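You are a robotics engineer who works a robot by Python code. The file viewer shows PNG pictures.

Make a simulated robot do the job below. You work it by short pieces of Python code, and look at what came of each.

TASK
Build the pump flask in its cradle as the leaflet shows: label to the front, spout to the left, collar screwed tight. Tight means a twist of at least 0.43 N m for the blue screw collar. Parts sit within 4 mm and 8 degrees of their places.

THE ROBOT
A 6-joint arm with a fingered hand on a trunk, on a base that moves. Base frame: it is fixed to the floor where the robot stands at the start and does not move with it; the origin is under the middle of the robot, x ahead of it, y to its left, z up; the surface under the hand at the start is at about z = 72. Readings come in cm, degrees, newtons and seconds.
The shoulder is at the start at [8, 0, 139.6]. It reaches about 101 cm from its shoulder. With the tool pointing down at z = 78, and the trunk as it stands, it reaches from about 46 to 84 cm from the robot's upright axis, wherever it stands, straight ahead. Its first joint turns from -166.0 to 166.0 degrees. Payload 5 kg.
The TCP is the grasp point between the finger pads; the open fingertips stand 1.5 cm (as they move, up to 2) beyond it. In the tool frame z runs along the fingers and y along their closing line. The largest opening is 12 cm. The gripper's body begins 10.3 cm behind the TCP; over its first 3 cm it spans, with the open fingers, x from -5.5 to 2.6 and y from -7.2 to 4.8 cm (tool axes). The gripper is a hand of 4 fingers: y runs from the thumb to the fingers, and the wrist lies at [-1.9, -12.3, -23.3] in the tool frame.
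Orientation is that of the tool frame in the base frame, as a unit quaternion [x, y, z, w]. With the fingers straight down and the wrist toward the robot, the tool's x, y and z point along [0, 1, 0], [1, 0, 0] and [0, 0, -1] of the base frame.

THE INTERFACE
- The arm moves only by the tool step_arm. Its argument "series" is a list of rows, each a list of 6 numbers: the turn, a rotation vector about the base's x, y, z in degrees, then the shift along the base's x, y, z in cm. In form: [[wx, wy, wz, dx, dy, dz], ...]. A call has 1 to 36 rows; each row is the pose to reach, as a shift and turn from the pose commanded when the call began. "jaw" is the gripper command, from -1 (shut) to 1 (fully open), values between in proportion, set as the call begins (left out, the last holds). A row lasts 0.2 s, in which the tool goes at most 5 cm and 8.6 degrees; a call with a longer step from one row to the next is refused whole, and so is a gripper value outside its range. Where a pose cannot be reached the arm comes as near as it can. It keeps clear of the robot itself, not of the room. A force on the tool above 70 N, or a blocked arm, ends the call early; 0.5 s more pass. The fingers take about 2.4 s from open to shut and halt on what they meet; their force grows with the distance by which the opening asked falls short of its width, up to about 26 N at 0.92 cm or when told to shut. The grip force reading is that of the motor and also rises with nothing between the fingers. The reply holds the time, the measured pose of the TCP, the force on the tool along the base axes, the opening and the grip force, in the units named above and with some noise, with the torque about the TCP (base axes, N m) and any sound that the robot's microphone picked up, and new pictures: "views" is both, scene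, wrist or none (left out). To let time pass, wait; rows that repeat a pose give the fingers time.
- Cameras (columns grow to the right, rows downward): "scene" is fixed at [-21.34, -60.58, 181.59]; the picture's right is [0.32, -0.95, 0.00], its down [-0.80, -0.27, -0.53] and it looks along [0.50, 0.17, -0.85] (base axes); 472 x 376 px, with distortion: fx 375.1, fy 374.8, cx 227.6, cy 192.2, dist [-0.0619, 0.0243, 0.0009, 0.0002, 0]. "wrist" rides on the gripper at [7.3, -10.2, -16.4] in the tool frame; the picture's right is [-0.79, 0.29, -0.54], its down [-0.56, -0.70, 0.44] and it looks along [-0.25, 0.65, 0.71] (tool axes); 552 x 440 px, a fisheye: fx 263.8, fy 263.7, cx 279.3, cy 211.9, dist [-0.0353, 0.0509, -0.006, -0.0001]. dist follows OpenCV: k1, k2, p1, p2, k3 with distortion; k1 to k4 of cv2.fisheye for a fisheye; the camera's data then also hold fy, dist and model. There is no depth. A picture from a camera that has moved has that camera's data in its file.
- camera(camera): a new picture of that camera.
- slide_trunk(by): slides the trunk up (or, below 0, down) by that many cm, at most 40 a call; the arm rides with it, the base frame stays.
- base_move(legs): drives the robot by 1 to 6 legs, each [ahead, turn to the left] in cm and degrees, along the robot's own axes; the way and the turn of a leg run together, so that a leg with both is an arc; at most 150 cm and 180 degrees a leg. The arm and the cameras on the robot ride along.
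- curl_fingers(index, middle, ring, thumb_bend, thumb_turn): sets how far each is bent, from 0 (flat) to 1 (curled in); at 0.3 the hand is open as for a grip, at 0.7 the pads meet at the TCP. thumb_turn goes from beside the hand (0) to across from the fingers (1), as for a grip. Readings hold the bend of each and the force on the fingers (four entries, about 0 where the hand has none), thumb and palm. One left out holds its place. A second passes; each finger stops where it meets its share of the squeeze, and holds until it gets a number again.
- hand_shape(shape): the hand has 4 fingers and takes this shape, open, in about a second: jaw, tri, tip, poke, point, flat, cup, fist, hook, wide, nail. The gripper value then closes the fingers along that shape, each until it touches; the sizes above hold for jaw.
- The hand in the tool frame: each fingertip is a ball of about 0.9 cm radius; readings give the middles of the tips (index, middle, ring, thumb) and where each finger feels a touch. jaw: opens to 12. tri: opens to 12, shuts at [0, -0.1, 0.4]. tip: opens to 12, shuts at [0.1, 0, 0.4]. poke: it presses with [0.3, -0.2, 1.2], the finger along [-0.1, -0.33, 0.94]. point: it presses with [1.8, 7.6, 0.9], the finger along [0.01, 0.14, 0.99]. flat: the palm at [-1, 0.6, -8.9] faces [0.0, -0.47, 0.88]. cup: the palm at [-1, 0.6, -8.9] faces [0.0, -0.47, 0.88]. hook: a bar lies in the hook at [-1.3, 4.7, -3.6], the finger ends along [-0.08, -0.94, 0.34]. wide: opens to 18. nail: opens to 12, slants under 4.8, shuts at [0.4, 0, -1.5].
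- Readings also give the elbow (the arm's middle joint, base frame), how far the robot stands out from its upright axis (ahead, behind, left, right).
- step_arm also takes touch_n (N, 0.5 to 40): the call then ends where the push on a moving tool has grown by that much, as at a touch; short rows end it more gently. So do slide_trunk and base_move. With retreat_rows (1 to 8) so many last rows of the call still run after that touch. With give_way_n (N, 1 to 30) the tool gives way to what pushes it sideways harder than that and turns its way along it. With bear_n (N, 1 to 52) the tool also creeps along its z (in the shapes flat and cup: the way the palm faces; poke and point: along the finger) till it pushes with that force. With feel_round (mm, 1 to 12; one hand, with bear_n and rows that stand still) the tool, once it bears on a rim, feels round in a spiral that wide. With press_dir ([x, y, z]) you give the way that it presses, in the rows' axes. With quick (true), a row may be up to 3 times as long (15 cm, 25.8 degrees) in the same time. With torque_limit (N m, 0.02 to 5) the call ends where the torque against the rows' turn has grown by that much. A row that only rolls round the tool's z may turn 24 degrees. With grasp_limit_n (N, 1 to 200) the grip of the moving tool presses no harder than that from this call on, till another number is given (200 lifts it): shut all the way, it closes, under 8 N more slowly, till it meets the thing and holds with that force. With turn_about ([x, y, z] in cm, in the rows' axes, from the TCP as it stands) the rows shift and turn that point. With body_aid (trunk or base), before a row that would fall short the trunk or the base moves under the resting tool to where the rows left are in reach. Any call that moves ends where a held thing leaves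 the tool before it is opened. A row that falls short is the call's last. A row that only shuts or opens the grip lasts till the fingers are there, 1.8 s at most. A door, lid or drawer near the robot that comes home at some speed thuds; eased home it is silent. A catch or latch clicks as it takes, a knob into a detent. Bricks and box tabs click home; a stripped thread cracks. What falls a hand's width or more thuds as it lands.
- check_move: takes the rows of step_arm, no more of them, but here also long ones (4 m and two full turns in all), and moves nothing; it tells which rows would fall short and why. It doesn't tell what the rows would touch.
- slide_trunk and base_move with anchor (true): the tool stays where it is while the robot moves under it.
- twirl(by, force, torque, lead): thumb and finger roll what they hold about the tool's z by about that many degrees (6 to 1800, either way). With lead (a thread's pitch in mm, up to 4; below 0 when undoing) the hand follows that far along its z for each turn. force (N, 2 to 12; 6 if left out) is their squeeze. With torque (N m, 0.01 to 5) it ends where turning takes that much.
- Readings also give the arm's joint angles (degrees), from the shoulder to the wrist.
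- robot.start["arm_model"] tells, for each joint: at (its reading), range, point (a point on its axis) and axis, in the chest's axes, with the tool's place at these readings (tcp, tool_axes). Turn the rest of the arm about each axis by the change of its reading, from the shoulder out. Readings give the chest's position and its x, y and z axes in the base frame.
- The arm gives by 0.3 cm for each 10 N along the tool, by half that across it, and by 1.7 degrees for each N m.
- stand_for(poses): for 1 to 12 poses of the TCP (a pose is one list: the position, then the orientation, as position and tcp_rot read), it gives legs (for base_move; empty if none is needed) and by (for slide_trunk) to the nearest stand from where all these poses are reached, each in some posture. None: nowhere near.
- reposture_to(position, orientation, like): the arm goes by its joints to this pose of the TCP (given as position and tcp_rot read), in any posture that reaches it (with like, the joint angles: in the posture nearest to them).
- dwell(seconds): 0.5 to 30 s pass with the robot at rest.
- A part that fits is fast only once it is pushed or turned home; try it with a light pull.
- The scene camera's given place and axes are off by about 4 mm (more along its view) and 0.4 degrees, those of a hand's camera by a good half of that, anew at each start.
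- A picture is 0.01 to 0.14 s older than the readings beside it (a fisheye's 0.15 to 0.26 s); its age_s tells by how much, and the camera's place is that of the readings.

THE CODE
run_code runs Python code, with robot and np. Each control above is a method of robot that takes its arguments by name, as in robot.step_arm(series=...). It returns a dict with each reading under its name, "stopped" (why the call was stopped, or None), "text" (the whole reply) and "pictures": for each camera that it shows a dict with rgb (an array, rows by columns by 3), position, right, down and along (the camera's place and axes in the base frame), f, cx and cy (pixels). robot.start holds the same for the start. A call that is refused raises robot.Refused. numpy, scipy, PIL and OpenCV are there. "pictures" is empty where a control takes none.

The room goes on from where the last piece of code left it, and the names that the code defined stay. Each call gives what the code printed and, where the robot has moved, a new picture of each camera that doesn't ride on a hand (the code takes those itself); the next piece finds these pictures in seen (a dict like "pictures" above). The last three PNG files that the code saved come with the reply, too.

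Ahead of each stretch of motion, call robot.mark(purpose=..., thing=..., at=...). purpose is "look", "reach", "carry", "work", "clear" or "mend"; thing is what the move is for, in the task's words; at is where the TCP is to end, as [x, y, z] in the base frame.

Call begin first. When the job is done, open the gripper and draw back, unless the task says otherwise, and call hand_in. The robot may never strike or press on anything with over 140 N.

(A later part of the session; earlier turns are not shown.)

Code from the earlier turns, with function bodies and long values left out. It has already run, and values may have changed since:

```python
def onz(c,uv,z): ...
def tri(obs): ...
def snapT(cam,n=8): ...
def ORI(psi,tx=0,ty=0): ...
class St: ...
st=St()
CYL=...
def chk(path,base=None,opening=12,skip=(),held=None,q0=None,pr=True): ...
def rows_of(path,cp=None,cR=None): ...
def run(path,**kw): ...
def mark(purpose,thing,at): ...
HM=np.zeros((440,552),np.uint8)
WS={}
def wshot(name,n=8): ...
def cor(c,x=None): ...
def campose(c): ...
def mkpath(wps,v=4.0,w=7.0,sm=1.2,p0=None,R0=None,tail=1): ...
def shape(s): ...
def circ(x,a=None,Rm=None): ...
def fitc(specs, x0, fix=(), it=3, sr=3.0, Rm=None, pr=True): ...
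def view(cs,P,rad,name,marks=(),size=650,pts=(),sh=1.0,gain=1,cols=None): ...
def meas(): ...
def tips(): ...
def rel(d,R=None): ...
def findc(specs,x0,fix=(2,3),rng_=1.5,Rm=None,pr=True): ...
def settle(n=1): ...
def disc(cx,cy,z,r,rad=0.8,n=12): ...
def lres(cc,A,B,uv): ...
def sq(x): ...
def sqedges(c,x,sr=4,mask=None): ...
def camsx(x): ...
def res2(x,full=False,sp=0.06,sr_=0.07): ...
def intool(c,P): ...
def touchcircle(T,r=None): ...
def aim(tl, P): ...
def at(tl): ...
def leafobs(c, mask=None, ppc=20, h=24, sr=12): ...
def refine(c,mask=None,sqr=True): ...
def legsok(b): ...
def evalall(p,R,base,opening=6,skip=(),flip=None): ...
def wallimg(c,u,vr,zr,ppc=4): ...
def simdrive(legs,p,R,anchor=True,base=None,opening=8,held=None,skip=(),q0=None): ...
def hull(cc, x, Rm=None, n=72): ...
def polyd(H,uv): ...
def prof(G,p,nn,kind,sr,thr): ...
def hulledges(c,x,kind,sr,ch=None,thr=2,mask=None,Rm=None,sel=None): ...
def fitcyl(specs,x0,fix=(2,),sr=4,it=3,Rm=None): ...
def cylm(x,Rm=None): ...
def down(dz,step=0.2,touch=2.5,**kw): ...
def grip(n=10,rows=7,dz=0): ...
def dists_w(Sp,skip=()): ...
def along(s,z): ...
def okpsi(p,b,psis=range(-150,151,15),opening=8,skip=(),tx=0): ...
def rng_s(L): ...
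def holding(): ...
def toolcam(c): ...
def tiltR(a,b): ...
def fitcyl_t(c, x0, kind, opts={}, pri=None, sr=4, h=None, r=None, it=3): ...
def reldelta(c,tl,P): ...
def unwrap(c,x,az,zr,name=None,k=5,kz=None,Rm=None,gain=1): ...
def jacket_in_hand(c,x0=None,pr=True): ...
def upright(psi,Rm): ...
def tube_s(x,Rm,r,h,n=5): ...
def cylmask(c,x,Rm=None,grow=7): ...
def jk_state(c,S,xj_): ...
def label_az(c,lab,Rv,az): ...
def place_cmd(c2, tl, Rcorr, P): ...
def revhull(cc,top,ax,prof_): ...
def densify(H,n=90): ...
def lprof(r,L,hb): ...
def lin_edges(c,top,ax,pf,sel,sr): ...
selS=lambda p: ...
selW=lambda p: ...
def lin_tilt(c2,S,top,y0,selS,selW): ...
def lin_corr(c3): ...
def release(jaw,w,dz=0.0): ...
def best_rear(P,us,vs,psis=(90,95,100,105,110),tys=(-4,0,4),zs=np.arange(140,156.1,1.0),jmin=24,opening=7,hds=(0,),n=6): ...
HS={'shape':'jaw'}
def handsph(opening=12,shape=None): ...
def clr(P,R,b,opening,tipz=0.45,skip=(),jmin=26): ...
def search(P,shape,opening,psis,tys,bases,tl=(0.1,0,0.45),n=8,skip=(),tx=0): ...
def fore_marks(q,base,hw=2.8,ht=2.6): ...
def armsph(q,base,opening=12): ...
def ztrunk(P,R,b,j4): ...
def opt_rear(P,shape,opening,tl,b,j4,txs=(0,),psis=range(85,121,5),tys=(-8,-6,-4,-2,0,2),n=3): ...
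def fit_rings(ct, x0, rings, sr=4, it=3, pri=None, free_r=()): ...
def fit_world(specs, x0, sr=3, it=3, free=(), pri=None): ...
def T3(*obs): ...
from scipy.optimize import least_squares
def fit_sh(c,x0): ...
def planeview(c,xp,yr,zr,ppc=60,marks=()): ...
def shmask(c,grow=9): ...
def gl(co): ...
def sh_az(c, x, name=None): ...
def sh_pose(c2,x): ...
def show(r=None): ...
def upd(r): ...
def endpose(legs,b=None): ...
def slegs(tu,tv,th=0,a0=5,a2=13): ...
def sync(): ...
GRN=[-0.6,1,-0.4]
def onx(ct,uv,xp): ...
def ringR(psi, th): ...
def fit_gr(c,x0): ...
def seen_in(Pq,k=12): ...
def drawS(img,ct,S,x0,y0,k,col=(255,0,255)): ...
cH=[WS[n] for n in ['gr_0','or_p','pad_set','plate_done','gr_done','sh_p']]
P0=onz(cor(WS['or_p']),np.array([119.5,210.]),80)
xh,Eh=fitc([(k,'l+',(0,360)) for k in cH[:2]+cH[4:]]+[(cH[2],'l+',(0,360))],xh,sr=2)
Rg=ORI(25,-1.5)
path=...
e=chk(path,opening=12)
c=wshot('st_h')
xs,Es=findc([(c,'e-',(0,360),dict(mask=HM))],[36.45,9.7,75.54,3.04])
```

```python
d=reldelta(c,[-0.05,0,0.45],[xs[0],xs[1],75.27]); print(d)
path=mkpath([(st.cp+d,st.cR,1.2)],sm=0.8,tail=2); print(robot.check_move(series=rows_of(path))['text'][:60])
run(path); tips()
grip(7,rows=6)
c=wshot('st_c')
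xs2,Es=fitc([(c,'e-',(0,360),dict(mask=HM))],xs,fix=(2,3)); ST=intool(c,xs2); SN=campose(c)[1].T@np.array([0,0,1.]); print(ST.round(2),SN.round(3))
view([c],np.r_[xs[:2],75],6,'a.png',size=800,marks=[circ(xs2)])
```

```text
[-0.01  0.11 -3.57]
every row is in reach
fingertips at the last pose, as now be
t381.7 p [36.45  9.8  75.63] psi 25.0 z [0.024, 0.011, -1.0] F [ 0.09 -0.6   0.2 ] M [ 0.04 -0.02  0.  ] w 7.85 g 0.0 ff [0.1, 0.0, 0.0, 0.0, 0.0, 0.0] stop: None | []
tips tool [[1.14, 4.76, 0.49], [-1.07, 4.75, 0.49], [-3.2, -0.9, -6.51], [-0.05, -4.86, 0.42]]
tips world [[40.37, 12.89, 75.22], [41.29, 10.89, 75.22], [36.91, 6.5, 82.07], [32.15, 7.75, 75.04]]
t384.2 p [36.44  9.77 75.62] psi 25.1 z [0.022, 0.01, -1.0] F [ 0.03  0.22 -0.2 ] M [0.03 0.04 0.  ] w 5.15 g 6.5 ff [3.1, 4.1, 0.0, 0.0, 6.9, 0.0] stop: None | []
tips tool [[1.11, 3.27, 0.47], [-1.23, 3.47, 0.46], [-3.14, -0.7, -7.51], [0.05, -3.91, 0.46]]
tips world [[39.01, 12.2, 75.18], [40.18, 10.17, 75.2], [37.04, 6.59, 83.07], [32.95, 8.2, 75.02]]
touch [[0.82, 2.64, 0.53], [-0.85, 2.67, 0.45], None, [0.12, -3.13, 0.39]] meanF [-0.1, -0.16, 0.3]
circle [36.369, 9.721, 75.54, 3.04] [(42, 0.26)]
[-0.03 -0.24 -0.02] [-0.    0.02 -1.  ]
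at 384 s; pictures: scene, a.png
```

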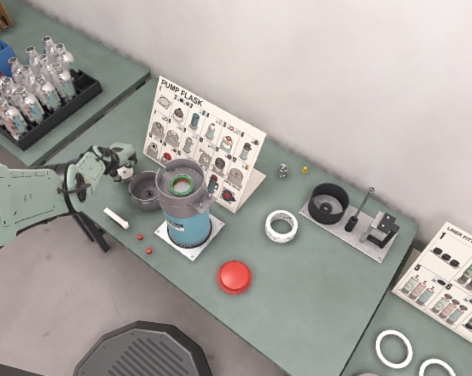

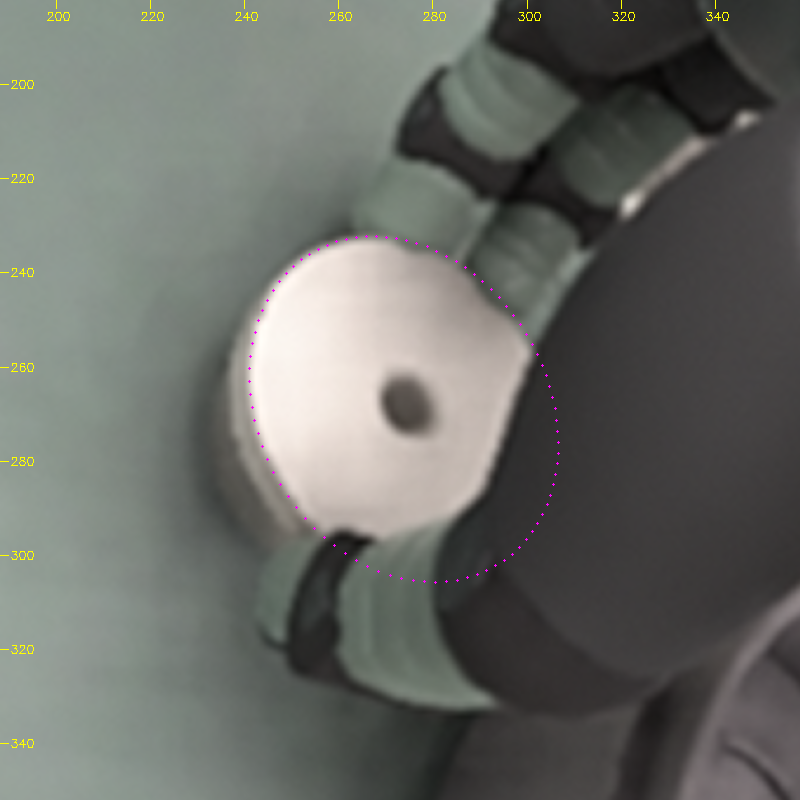

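```python
mark('carry','stopper',[34.6,-21.55,99])
HELD=disc(0,-0.24,0.3,3.05,0.3)+disc(0,-0.24,2.9,2.3,0.6,8)
Rp=ORI(18,-1.4); Pp=np.array([34.6,-21.55,102.9])-Rp@ST
path=mkpath([(st.cp+[0,0,1.2],st.cR,0.5),(np.array([36.3,7,88]),Rg,3),(np.array([35.6,-6,106.5]),ORI(21,-1.4),3.5),(np.r_[Pp[:2],107.3],Rp,3),(Pp,Rp,1.5)],sm=1.2,tail=3)
e=chk(path[:-8],opening=6,held=HELD,skip=('stopper','table')); assert not e['bad'] and e['worst'][0][1][0]>0.5
for pp,RR in path[-14:]: print(pp.round(1),end=' ')
```

```text
rows 20 bad [] col 5.7 maxdq 9.3 qend [-11.  -5.   0. 127.   4. -84.  -6.] 
   [(('held', 'flask'), (1.6, 19)), (('held', 'head'), (1.9, 4)), (('hand', 'head'), (2.8, 0)), (('hand', 'flask'), (3.8, 19)), (('held', 'bracket'), (6.4, 19))]
[ 35.6  -6.9 105.6] [ 35.4  -9.5 106.5] [ 35.3 -12.4 106.8] [ 35.1 -15.3 107. ] [ 35.  -17.9 107. ] [ 34.9 -20.  106.7] [ 34.8 -21.1 105.8] [ 34.8 -21.4 104.7] [ 34.8 -21.5 103.7] [ 34.8 -21.5 103.1] [ 34.8 -21.5 102.9] [ 34.8 -21.5 102.9] [ 34.8 -21.5 102.9] [ 34.8 -21.5 102.9]
at 384 s; pictures: none, as the robot has not moved
```

```python
run(path); holding(); tips()
def fit_st(c,x0):
    ct=toolcam(c)
    return fit_rings(ct,x0,[(0,3.04,'e-',[(-50,60)],{}),(0,0.47,'e+',(0,360),{})],sr=2.5,pri=lambda x:[(x[2]-x0[2])/0.1,(x[3]-x0[3])/3,(x[4]-x0[4])/3])
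ab=least_squares(lambda y:tiltR(*y)[:,2]+SN,[0,0]).x
xa=fit_st(WS['st_c'],np.r_[ST,ab])[0]
c=wshot('st_p'); x,Rm,C,E=fit_st(c,np.r_[ST,ab])
c2=refine(c,mask=cylmask(c,[34.6,-21.56,72,101.5,7.0])); p,R=campose(c2)
xr,Er=fitc([(c2,'l+',(110,250))],[34.6,-21.55,101.48,6.33],fix=(2,3),sr=3)
xg,Eg=fitc([(c2,'e-',(90,230),dict(ch=GRN))],[34.6,-21.57,98.0,3.1],fix=(2,3),sr=2)
print('top',(p+R@ST).round(2),'n',(R@SN).round(3).tolist(),'bottom',(p+R@(ST-3.54*SN)).round(2))
view([c2,toolcam(WS['st_c'])],np.array([34.6,-21.55,100]),7.5,'a.png',size=900,marks=[circ(xg),circ(xr)]+[cc@R.T+p for cc in C],cols=1) if False else view([c2],np.array([34.6,-21.55,100]),7.5,'a.png',size=1000,marks=[circ(xg),circ(xr)]+[cc@R.T+p for cc in C])
```

```text
t390.0 p [ 35.19 -21.37 102.6 ] psi 18.3 z [0.026, 0.003, -1.0] F [ 0.69 -0.2  -0.8 ] M [-0.01  0.01  0.04] w 5.15 g 6.7 ff [3.0, 4.0, 0.0, 0.0, 6.8, 0.0] stop: None | []
touch [[0.79, 2.7, 0.48], [-0.99, 2.66, 0.55], None, [0.05, -3.08, 0.39]] w 5.15 ff [3.0, 4.0, 0.0, 0.0, 6.8, 0.0]
tips tool [[1.11, 3.27, 0.47], [-1.23, 3.47, 0.46], [-3.23, -0.5, -7.73], [0.05, -3.91, 0.46]]
tips world [[37.88, -19.27, 102.22], [38.8, -21.43, 102.25], [35.46, -24.59, 110.35], [31.39, -22.53, 102.06]]
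fit [ 0.03 -0.32  0.04  2.66  3.24] [37, 120] [0.13, 0.51]
fit [ 0.04 -0.33  0.01  1.93  2.91] [37, 120] [0.24, 0.34]
refine n 57 [0, 9, 30, 16] shift [ 0.08  0.   -0.03] rot [ 0.07 -0.12  0.04] rms 0.51
circle [34.615, -21.471, 101.48, 6.33] [(35, 0.14)]
circle [34.644, -21.499, 98.0, 3.1] [(33, 0.12)]
top [ 34.9  -21.47 102.64] n [-0.002, 0.007, 1.0] bottom [ 34.91 -21.5   99.1 ]
at 390 s; pictures: scene, a.png
```

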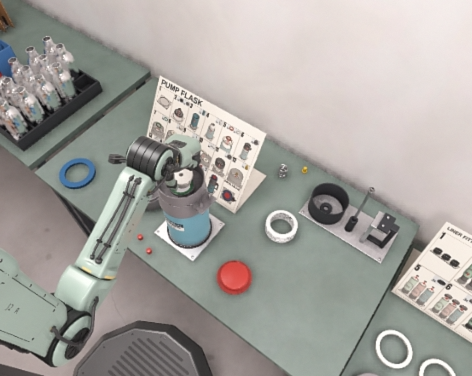

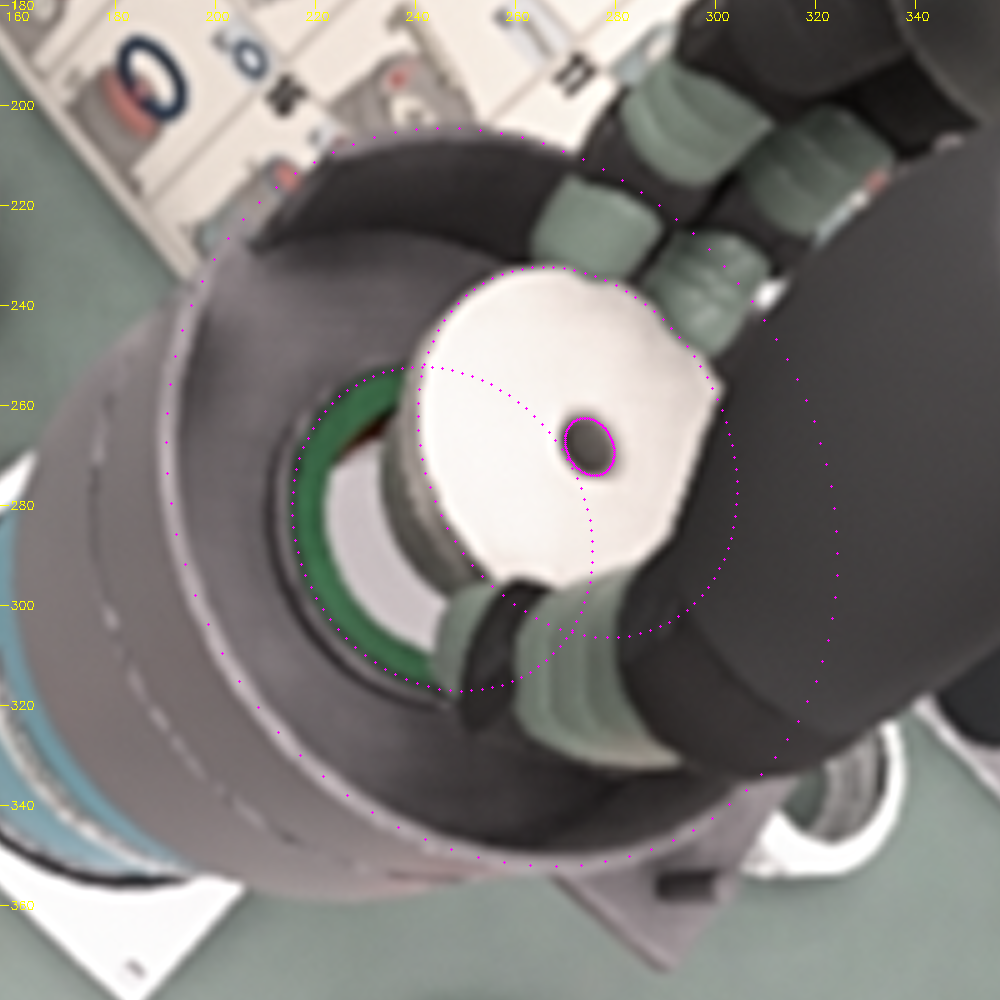

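```python
P=st.cp+[-0.27,-0.05,0]
path=[(P-[0,0,z],st.cR) for z in np.r_[0.2,np.arange(0.5,4.0,0.25)]]
r=run(path,touch_n=2.5); holding(); sync()
settle(); show(); print(st.r.get('mean force'))
c=wshot('st_p2'); x,Rm,C,E=fit_st(c,np.r_[ST,ab])
c2=refine(c,mask=cylmask(c,[34.6,-21.56,72,101.5,7.0])); p,R=campose(c2)
xr,Er=fitc([(c2,'l+',(110,250))],[34.6,-21.55,101.48,6.33],fix=(2,3),sr=3)
print('top',(p+R@x[:3]).round(2))
view([c2],np.array([34.6,-21.55,100]),7.5,'a.png',size=1000,marks=[circ([xr[0],xr[1],98,3.1])])
```

```text
t392.1 p [ 34.75 -21.43 101.09] psi 18.3 z [0.026, 0.003, -1.0] F [-0.63  0.   -0.4 ] M [ 0.02 -0.02  0.01] w 5.15 g 6.9 ff [3.0, 4.5, 0.1, 0.0, 7.1, 0.1] stop: stopped in row 8: the force on the tool changed by as much as was asked; the commanded pose now lies on the row's line, as far along as the tool got | []
touch [[0.79, 2.75, 0.53], [-0.97, 2.74, 0.49], None, [0.12, -3.08, 0.28]] w 5.15 ff [3.0, 4.5, 0.1, 0.0, 7.1, 0.1]
t392.6 p [ 34.75 -21.43 101.1 ] psi 18.3 z [0.026, 0.003, -1.0] F [-0.37  0.83  0.8 ] M [ 0.02 -0.06 -0.01] w 5.15 g 7.3 ff [2.9, 4.5, 0.0, 0.0, 7.0, 0.1] stop: None | []
[-0.36, -0.1, 0.28]
fit [ 0.02 -0.31  0.05  2.06  2.58] [37, 120] [0.14, 0.38]
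refine n 66 [0, 9, 30, 16] shift [ 0.03  0.06 -0.04] rot [ 0.1  -0.08  0.06] rms 0.53
circle [34.615, -21.473, 101.48, 6.33] [(35, 0.22)]
top [ 34.5  -21.54 101.06]
at 393 s; pictures: scene, a.png
```

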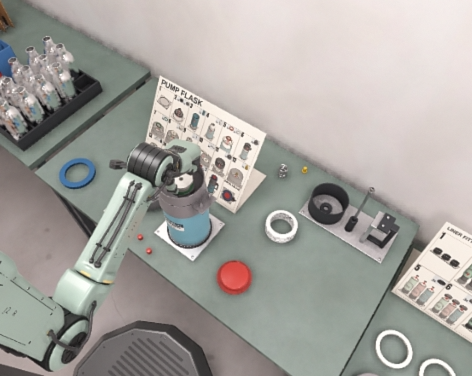

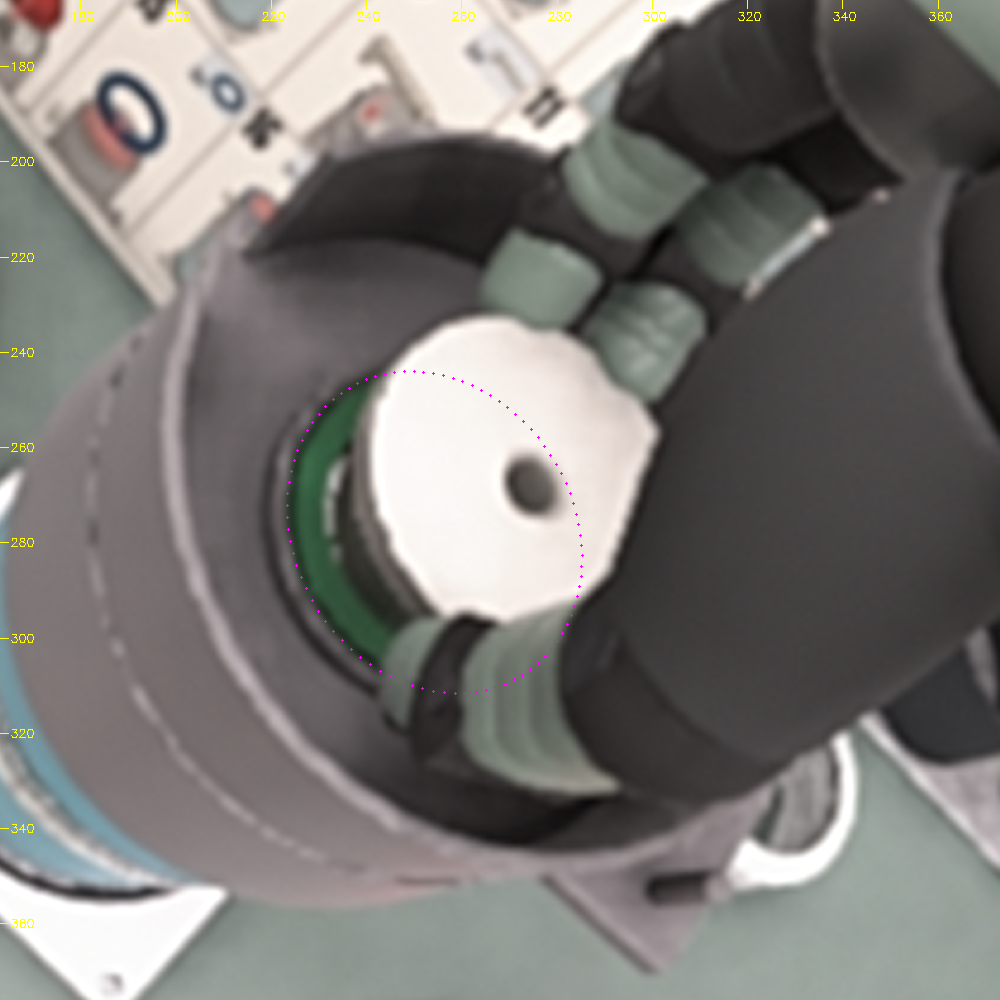

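```python
cp_=WS['st_p']; ct=toolcam(cp_); Rm=tiltR(*ab); STb=np.array([0.02,-0.3,0.03])
xb_,Eb=fitc([(ct,'e+',(-75,-35))],np.r_[STb+Rm[:,2]*3.5,2.1],fix=(0,1,2),sr=3,Rm=Rm)
mk=[circ(np.r_[STb+Rm[:,2]*3.5,r_],np.arange(-120,30,3),Rm) for r_ in (2.0,2.3)]+[circ(np.r_[STb+Rm[:,2]*0.55,3.04],np.arange(-120,30,3),Rm)]
view([ct,toolcam(WS['st_p2'])],np.array([1.5,-1.5,2]),3.0,'a.png',size=700,marks=mk,gain=1.5)
view([WS['plate_done'],WS['pad_done'],WS['gr_1'],WS['pad_p']],np.array([36.45,9.8,74]),4.5,'b.png',size=550,gain=1.2,marks=[circ([36.45,9.8,72,2.2],np.arange(0,360,10)),circ([36.45,9.8,75.54,3.04],np.arange(0,360,10))])
```

```text
code15:34: RuntimeWarning: invalid value encountered in divide
  t=Q[(i+1)%len(a)]-Q[i-1]; t/=np.linalg.norm(t,axis=1)[:,None]; d=uv-Q[i]
circle [0.025, -0.384, 3.529, 1.971] [(10, 0.0)]
at 393 s; pictures: a.png, b.png
```

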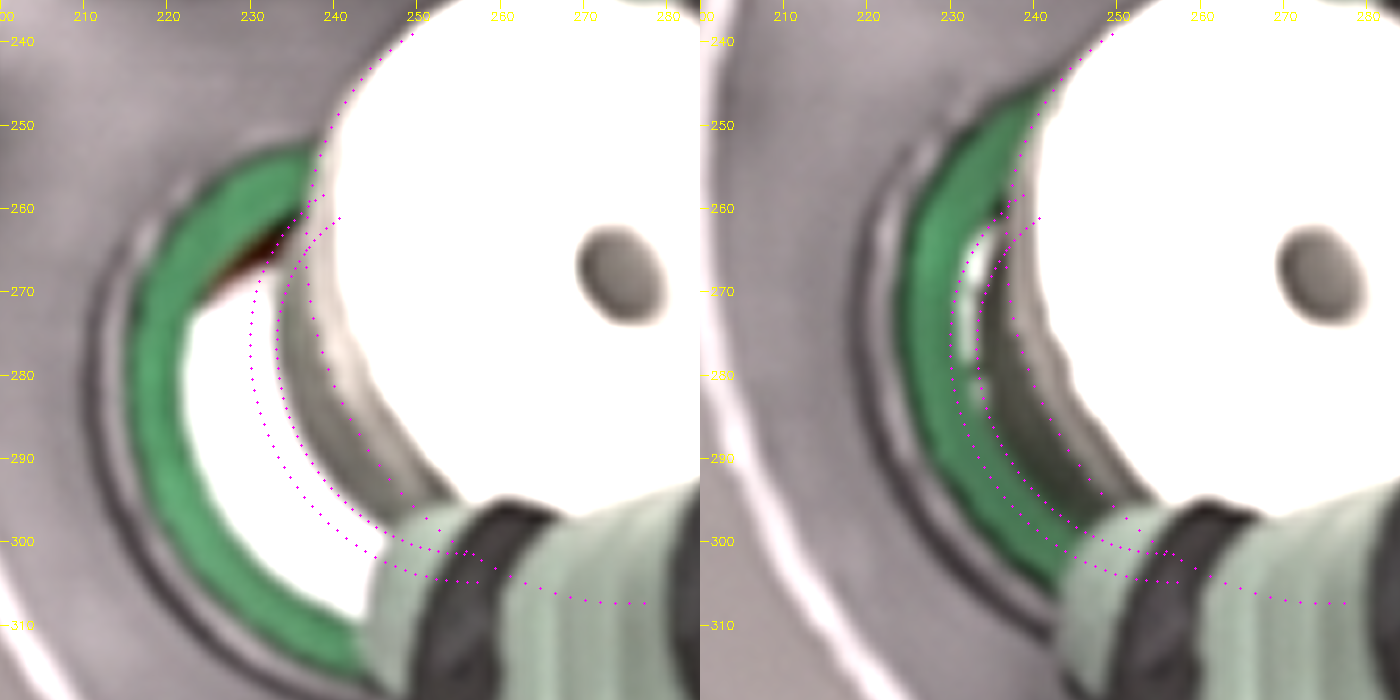

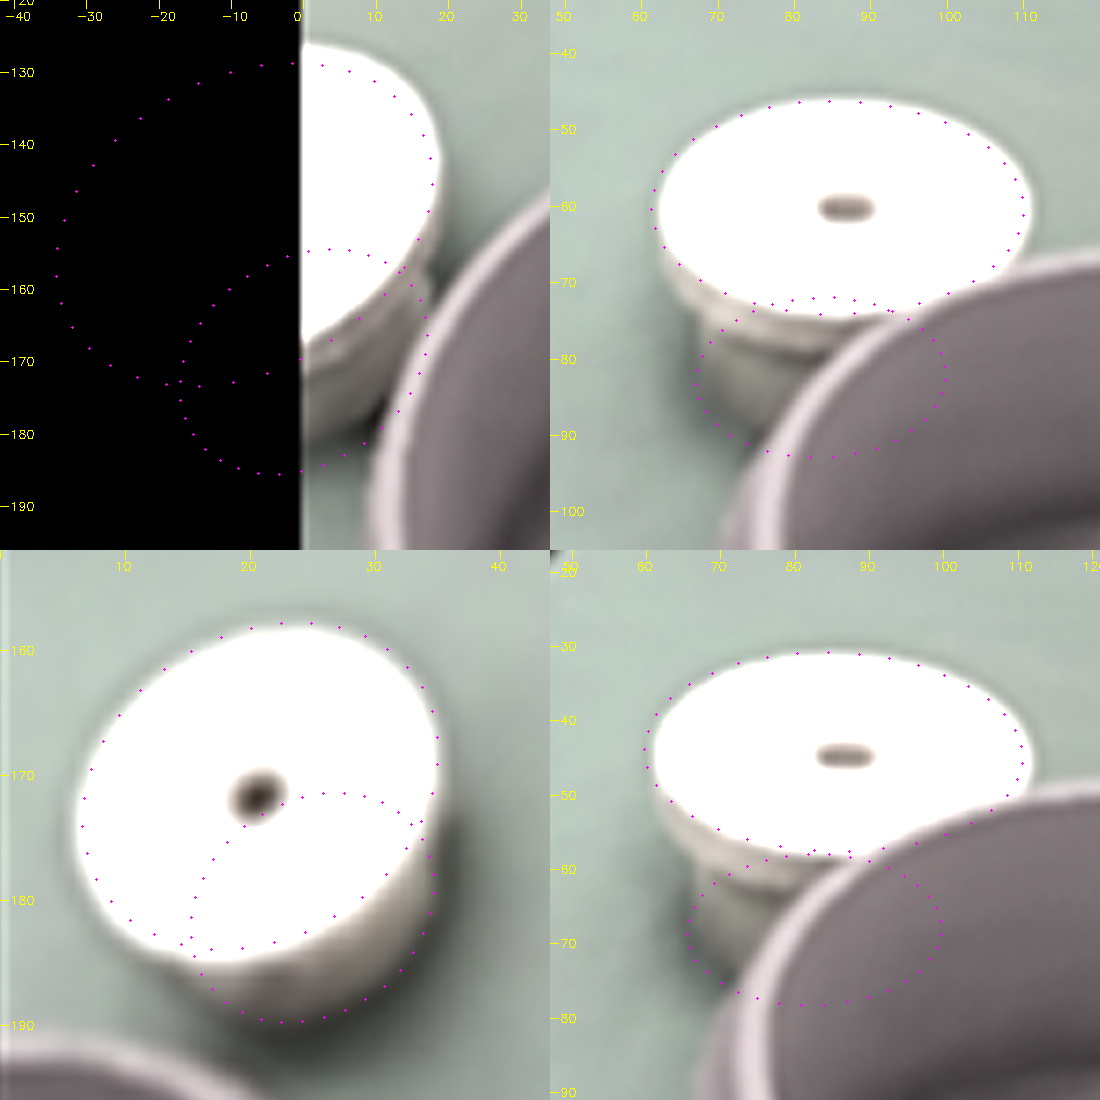

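```python
run([rel([0.04,0.04,0.12]),rel([0.08,0.06,0.25]),rel([0.08,0.06,0.25])])
run([rel([0,0,0])]*2,jaw=0.0); tips(); holding()
c=wshot('st_r'); s=snapT('scene',12)
c2=refine(c,mask=cylmask(c,[34.6,-21.56,72,101.5,7.0]))
view([c2,s],np.array([34.6,-21.55,99.5]),7.5,'a.png',size=700,marks=[circ([34.62,-21.49,98.55,3.04],np.arange(0,360,10))])
```

```text
t393.3 p [ 34.98 -21.35 101.25] psi 18.3 z [0.026, 0.003, -1.0] F [-0.55 -1.23 -0.3 ] M [-0.01 -0.    0.01] w 5.15 g 7.0 ff [3.1, 4.2, 0.1, 0.1, 6.9, 0.0] stop: None | []
t394.8 p [ 34.77 -21.31 101.26] psi 18.2 z [0.028, 0.002, -1.0] F [-1.99 -0.02  1.  ] M [-0.   -0.05  0.  ] w 5.94 g 0.0 ff [0.0, 2.0, 0.0, 0.0, 0.1, 0.0] stop: None | []
tips tool [[1.07, 3.68, 0.46], [-1.19, 3.8, 0.53], [-3.23, -0.5, -7.73], [-0.1, -4.18, 0.4]]
tips world [[37.91, -19.15, 100.95], [38.73, -21.26, 100.9], [35.06, -24.56, 109.06], [30.81, -22.72, 100.81]]
touch [None, [-1.3, 5.91, -0.05], None, None] w 5.94 ff [0.0, 2.0, 0.0, 0.0, 0.1, 0.0]
refine n 43 [0, 9, 30, 16] shift [ 0.07 -0.05 -0.07] rot [ 0.1  -0.13  0.06] rms 0.53
at 395 s; pictures: scene, a.png
```

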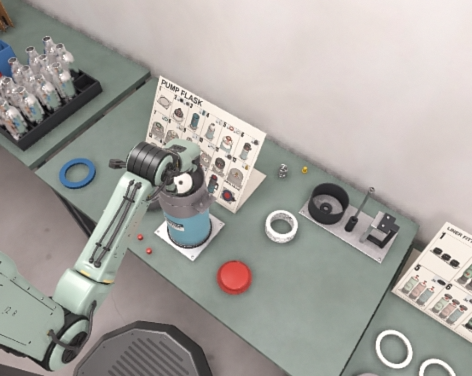

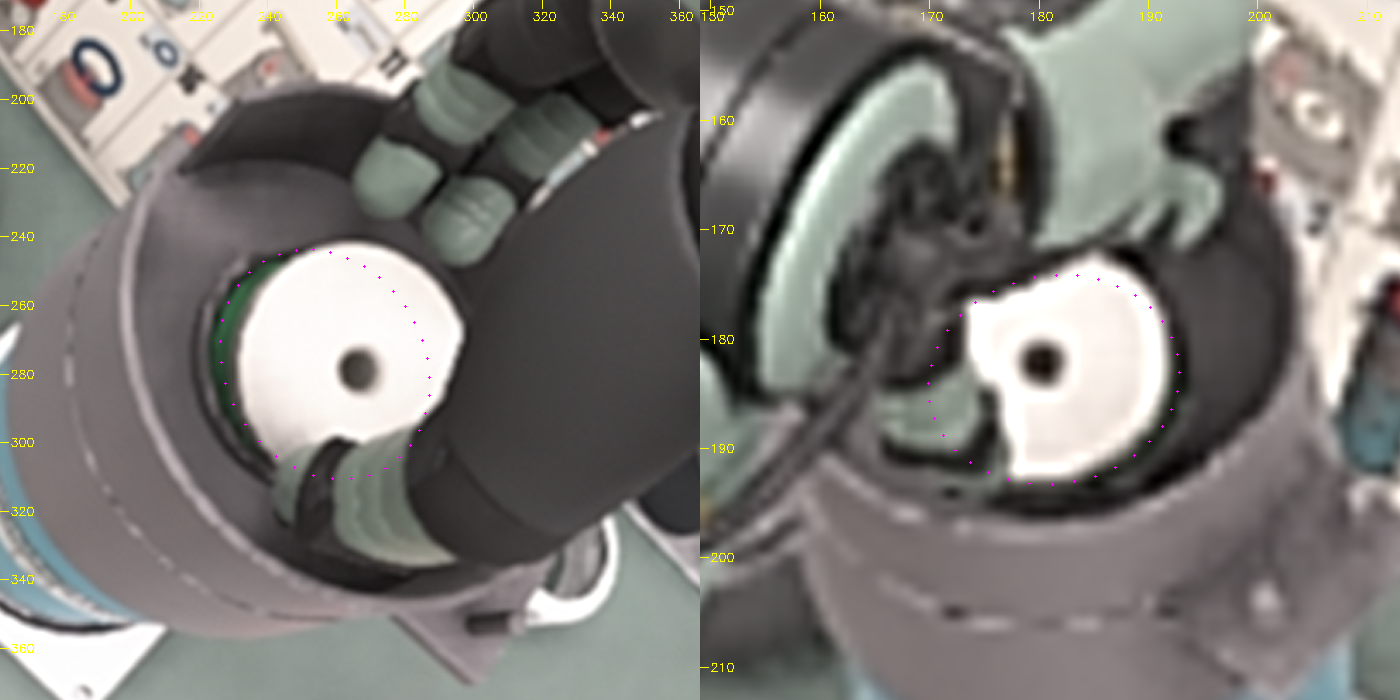

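```python
Ph,e_=tri([(cor(c2),np.array([266.5,278.7])),(cor(s),np.array([180.2,182.2]))]); print('hole',Ph.round(2),e_)
x,Rm,C,E=fit_world([(c2,0,3.04,'e-',(-10,170),{}),(s,0,3.04,'e-',(-150,20),{}),(c2,0,0.47,'e+',(0,360),{}),(s,0,0.47,'e+',(0,360),{})],np.r_[Ph,0,-10],sr=3)
view([c2,s],np.array([34.6,-21.55,99.5]),5,'a.png',size=700,marks=C[:1]+C[2:3])
```

```text
hole [ 34.04 -21.8  100.12] [0.34, 0.11]
fit [ 34.03 -21.82 100.11   7.43 -12.79] [] normal [-0.221, -0.126, 0.967] [(60, 0.15), (57, 0.14), (120, 0.32), (120, 0.12)]
at 395 s; pictures: a.png
```

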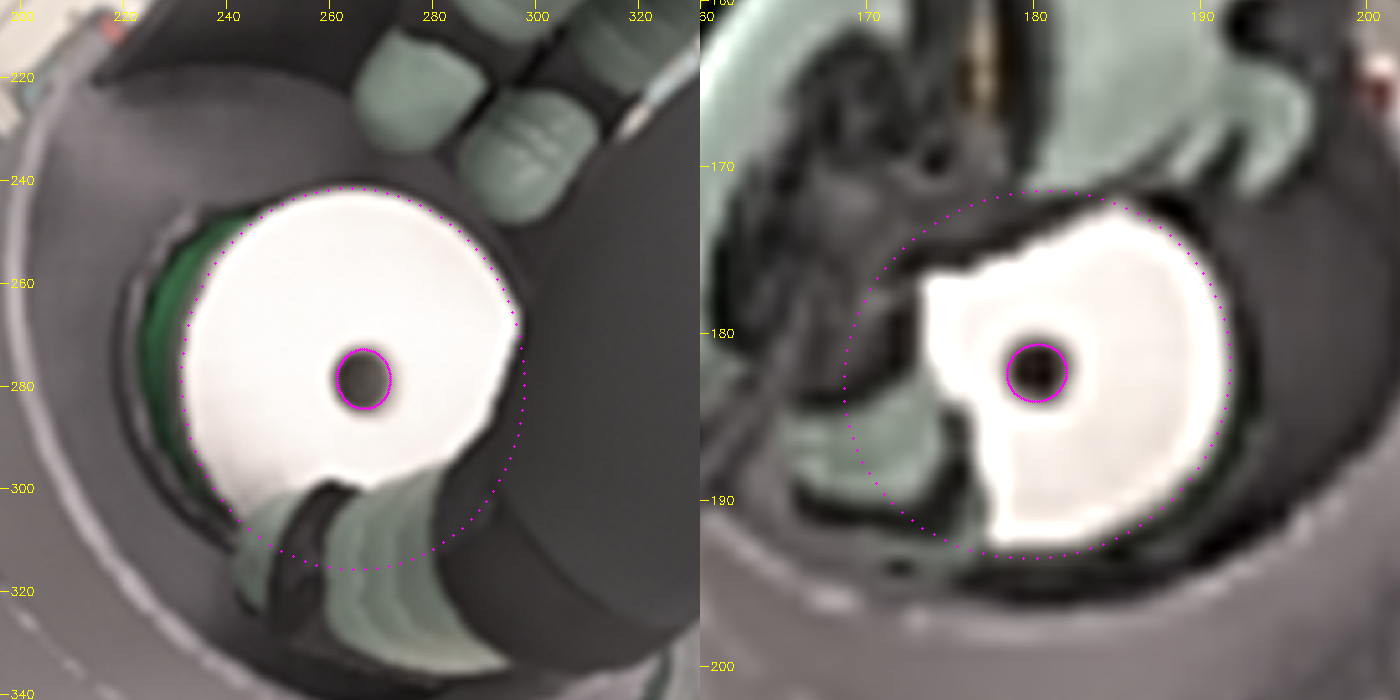

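```python
mark('work','stopper',[34.9,-21.35,99.9])
sync()
run([rel([-0.2,-0.05,0.4]),rel([-0.25,-0.05,1.0]),rel([-0.1,0,1.5])])
run([rel([0.2,0.1,0.1]),rel([0.3,0.15,0.1])]+[rel([0.3,0.15,0.1])]*4,jaw=-0.92); tips(); sync()
c=wshot('st_t'); c2=refine(c,mask=cylmask(c,[34.6,-21.56,72,101.5,7.0])); print(campose(c2)[0])
view([c2],np.array([34.6,-21.55,100]),6,'a.png',size=700)
```

```text
t395.9 p [ 34.91 -21.35 102.94] psi 18.2 z [0.027, -0.0, -1.0] F [0.   0.63 0.7 ] M [-0.03  0.03 -0.02] w 6.06 g 0.1 ff [0.0, 0.0, 0.0, 0.0, 0.0, 0.0] stop: None | []
t397.5 p [ 35.01 -21.22 103.  ] psi 18.3 z [0.027, -0.0, -1.0] F [-0.76  0.07  0.6 ] M [ 0.01 -0.03 -0.03] w 0.72 g 0.0 ff [0.0, 0.0, 0.1, 0.1, 0.1, 0.1] stop: None | []
tips tool [[1.11, 1.01, 0.46], [-1.16, 1.11, 0.36], [-3.27, -0.85, -6.63], [0.0, -1.13, 0.27]]
tips world [[35.64, -19.86, 102.5], [36.45, -21.99, 102.62], [35.06, -24.61, 109.58], [33.95, -21.59, 102.65]]
refine n 68 [0, 9, 30, 16] shift [0.03 0.04 0.06] rot [ 0.06 -0.08  0.  ] rms 0.57
[ 35.06 -21.25 102.96]
at 398 s; pictures: scene, a.png
```

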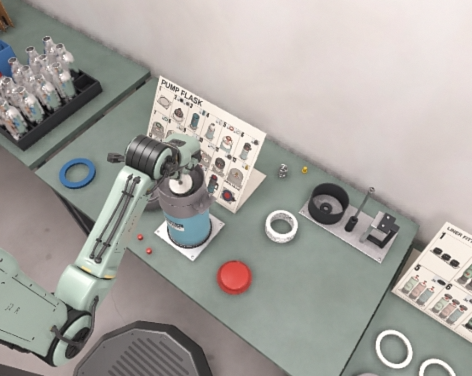

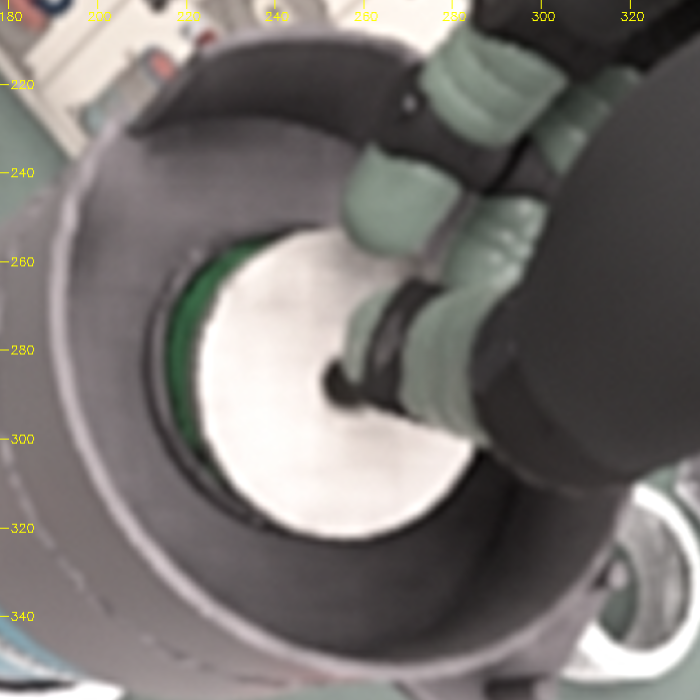

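```python
P=st.cp.copy()
path=[(P-[0,0,z]+np.array([-0.1,-0.05,0])*min(1,z),st.cR) for z in np.r_[0.4,np.arange(0.7,3.4,0.2)]]
r=run(path,touch_n=3.5); holding(); sync(); settle(); show()
c=wshot('st_t2'); c2=refine(c,mask=cylmask(c,[34.6,-21.56,72,101.5,7.0])); print(campose(c2)[0]); s=snapT('scene',12)
view([c2,s],np.array([34.6,-21.55,99.5]),6,'a.png',size=700,marks=[circ([34.62,-21.49,98.55,3.04],np.arange(0,360,10))])
```

```text
t399.3 p [ 35.   -21.35 101.97] psi 18.3 z [0.026, 0.003, -1.0] F [ 0.59 -0.86  1.7 ] M [0.03 0.01 0.02] w 0.39 g 0.0 ff [1.2, 0.0, 0.1, 0.0, 0.0, 0.0] stop: stopped in row 7: the force on the tool changed by as much as was asked; the commanded pose now lies on the row's line, as far along as the tool got | []
touch [[0.71, 1.4, 1.6], None, None, None] w 0.39 ff [1.2, 0.0, 0.1, 0.0, 0.0, 0.0]
t399.8 p [ 35.   -21.36 101.97] psi 18.3 z [0.026, 0.003, -1.0] F [-0.63 -0.31  0.2 ] M [ 0.03 -0.02 -0.03] w 0.38 g 0.1 ff [0.8, 0.1, 0.1, 0.0, 0.0, 0.0] stop: None | []
refine n 43 [0, 9, 30, 17] shift [ 0.01 -0.1  -0.04] rot [ 0.12 -0.1   0.05] rms 0.5
[ 35.06 -21.34 101.95]
at 400 s; pictures: scene, a.png
```

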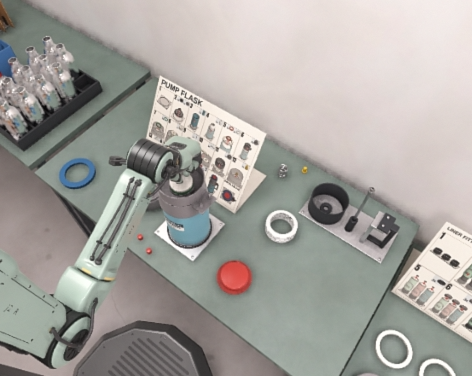

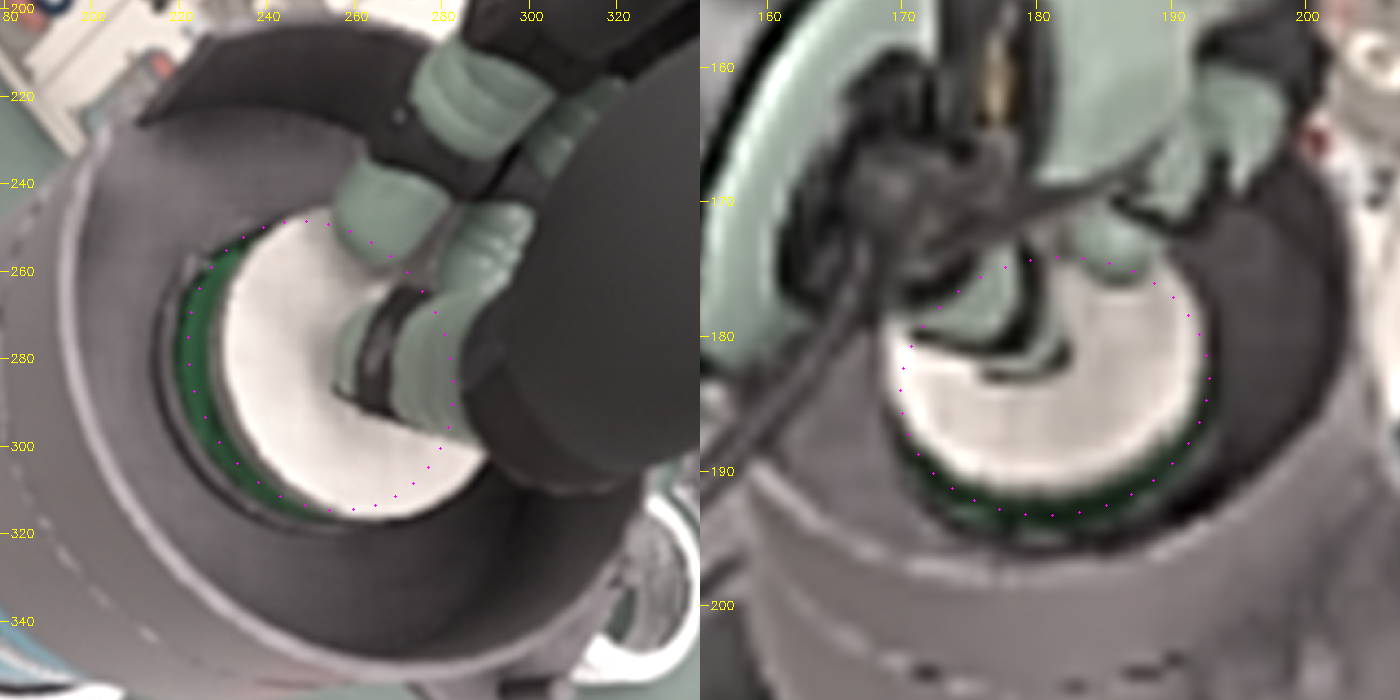

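```python
def st_fit(c2,s,x0):
    return fit_world([(c2,0,3.04,'e-',(80,230),{}),(s,0,3.04,'e-',(-190,-30),{})],x0,sr=3)
x,Rm,C,E=st_fit(c2,s,np.array([34.3,-21.65,100.1,3,-5]))
view([c2,s],np.array([34.6,-21.55,99.5]),5,'a.png',size=700,marks=C[:1],pts=E); tips()
```

```text
fit [ 34.33 -21.72 100.2    2.68  -0.87] [] normal [-0.015, -0.047, 0.999] [(50, 0.12), (54, 0.12)]
tips tool [[1.06, 1.2, 0.46], [-1.23, 1.23, 0.47], [-3.27, -0.85, -6.63], [0.08, -1.26, 0.37]]
tips world [[35.84, -19.89, 101.54], [36.59, -22.05, 101.54], [35.07, -24.66, 108.6], [33.82, -21.59, 101.57]]
at 400 s; pictures: a.png
```

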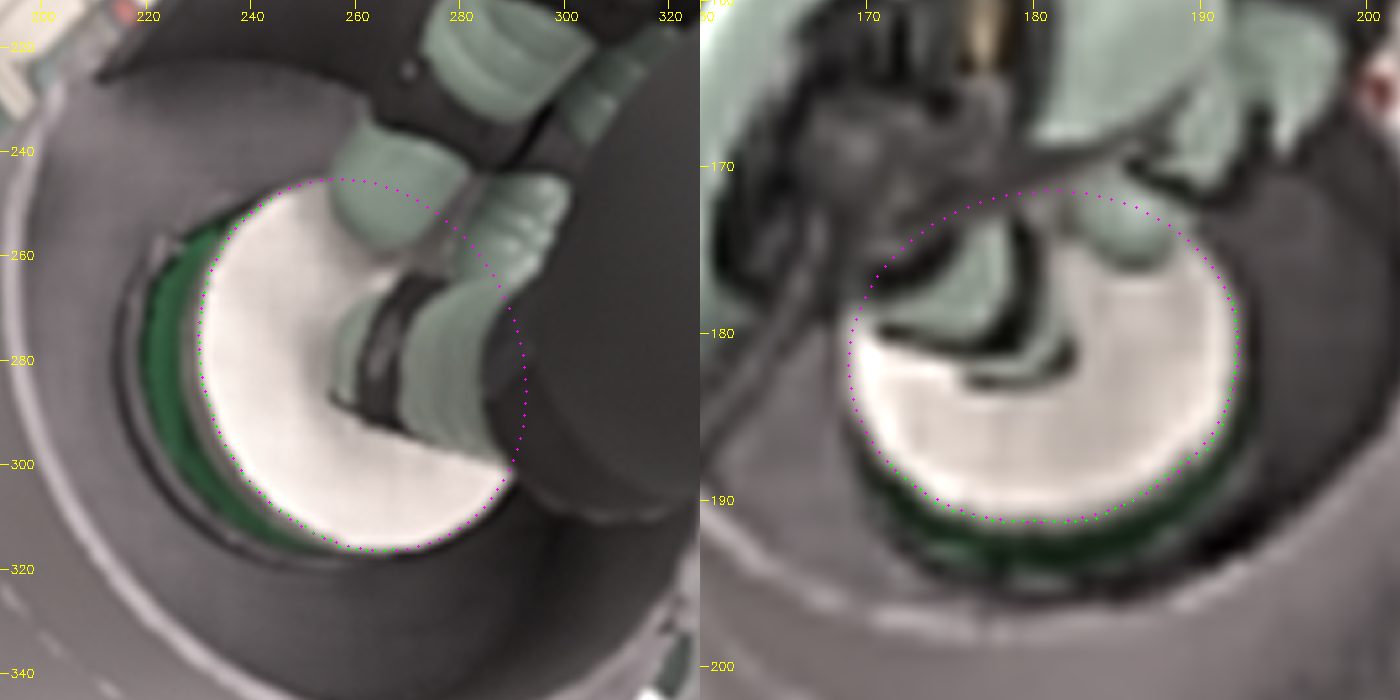

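```python
P=st.cp.copy(); dv=np.array([0.8,0.6,0])
path=[(P+dv*a-[0,0,z],st.cR) for a,z in ((0.05,0.1),(0.15,0.17),(0.3,0.2),(0.45,0.22),(0.6,0.24),(0.7,0.24),(0.7,0.24),(0.7,0.24))]
r=run(path,touch_n=6); holding()
c=wshot('st_t3'); c2=refine(c,mask=cylmask(c,[34.6,-21.56,72,101.5,7.0])); print(campose(c2)[0]); s=snapT('scene',12)
view([c2,s],np.array([34.6,-21.55,99.5]),6,'a.png',size=700,marks=[circ([34.62,-21.49,98.55,3.04],np.arange(0,360,10))])
```

```text
t401.6 p [ 35.47 -20.81 101.6 ] psi 18.3 z [0.027, -0.0, -1.0] F [ 0.32  0.63 -0.3 ] M [-0.03 -0.03  0.02] w 0.38 g 0.0 ff [0.0, 0.0, 0.0, 0.0, 0.0, 0.0] stop: None | []
touch None w 0.38 ff [0.0, 0.0, 0.0, 0.0, 0.0, 0.0]
refine n 53 [0, 8, 30, 16] shift [-0.04 -0.05  0.02] rot [ 0.15 -0.11  0.03] rms 0.58
[ 35.5  -20.91 101.61]
at 402 s; pictures: scene, a.png
```

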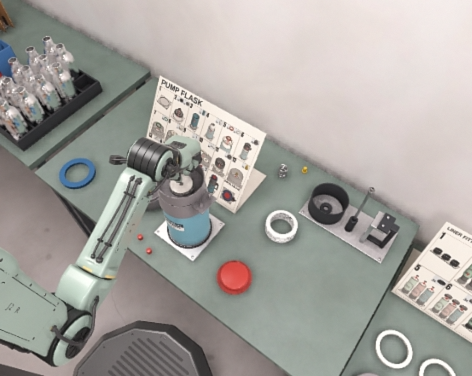

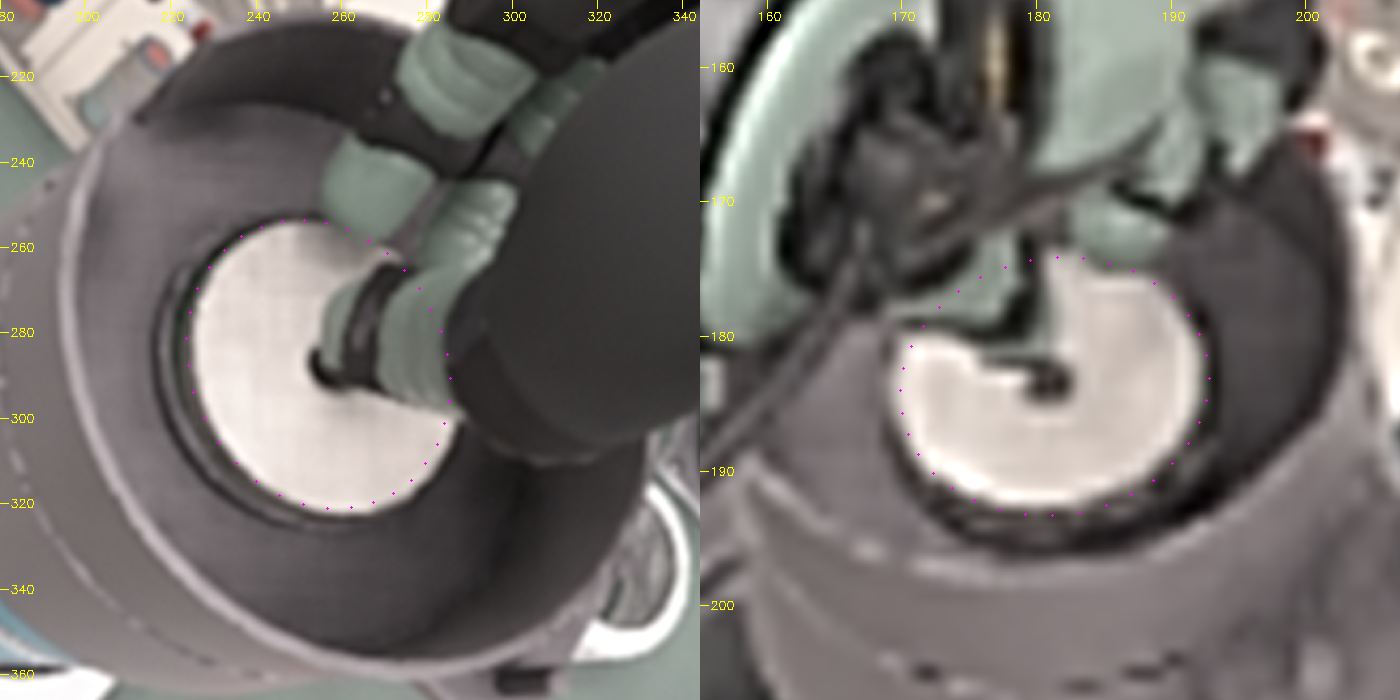

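```python
x,Rm,C,E=st_fit(c2,s,np.array([34.6,-21.5,98.7,0,0]))
d=reldelta(c2,[0,0.15,0],[x[0],x[1],x[2]+1.75]); print(d)
run(mkpath([(st.cp+[d[0],d[1],-0.3],st.cR,0.6),(st.cp+d,st.cR,0.5)],sm=0.5,tail=0),touch_n=4)
r=run([rel([0,0,0])]*12,bear_n=22,press_dir=[0,0,-1]); holding(); print(r.get('heard'),r.get('mean force')); tips()
c=wshot('st_t4'); c2=refine(c,mask=cylmask(c,[34.6,-21.56,72,101.5,7.0])); print(campose(c2)[0]); s=snapT('scene',12)
x,Rm,C,E=st_fit(c2,s,x)
view([c2,s],np.array([34.6,-21.55,99.5]),6,'a.png',size=700,marks=C[:1])
```

```text
fit [ 34.41 -21.53  99.09  -0.2    0.99] [] normal [0.017, 0.003, 1.0] [(50, 0.12), (54, 0.01)]
[-1.23 -0.67 -0.78]
t403.0 p [ 34.09 -21.7  100.87] psi 18.3 z [0.027, -0.0, -1.0] F [-0.44  0.07 -0.1 ] M [-0.03 -0.02  0.  ] w 0.38 g 0.0 ff [0.1, 0.1, 0.0, 0.0, 0.1, 0.1] stop: None | []
t405.6 p [ 34.15 -21.55 100.47] psi 18.3 z [0.025, 0.005, -1.0] F [-3.4  -1.84 22.  ] M [-0.04  0.42  0.05] w 0.46 g 0.1 ff [0.0, 0.0, 0.1, 0.1, 22.2, 0.0] stop: None | []
touch [None, None, None, [0.4, -1.7, 1.46]] w 0.46 ff [0.0, 0.0, 0.1, 0.1, 22.2, 0.0]
None [-3.37, -0.23, 18.92]
tips tool [[1.03, 1.14, 0.49], [-1.23, 1.23, 0.47], [-3.27, -0.85, -6.63], [-0.05, -1.17, 0.26]]
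tips world [[34.92, -20.23, 100.03], [35.72, -22.35, 100.06], [34.21, -24.96, 107.12], [33.06, -21.98, 100.21]]
refine n 63 [0, 10, 30, 16] shift [ 0.03  0.03 -0.03] rot [ 0.09 -0.08 -0.06] rms 0.41
[ 34.17 -21.6  100.49]
fit [ 34.43 -21.51  99.04  -1.09   1.04] [] normal [0.018, 0.019, 1.0] [(50, 0.25), (54, 0.1)]
at 406 s; pictures: scene, a.png
```

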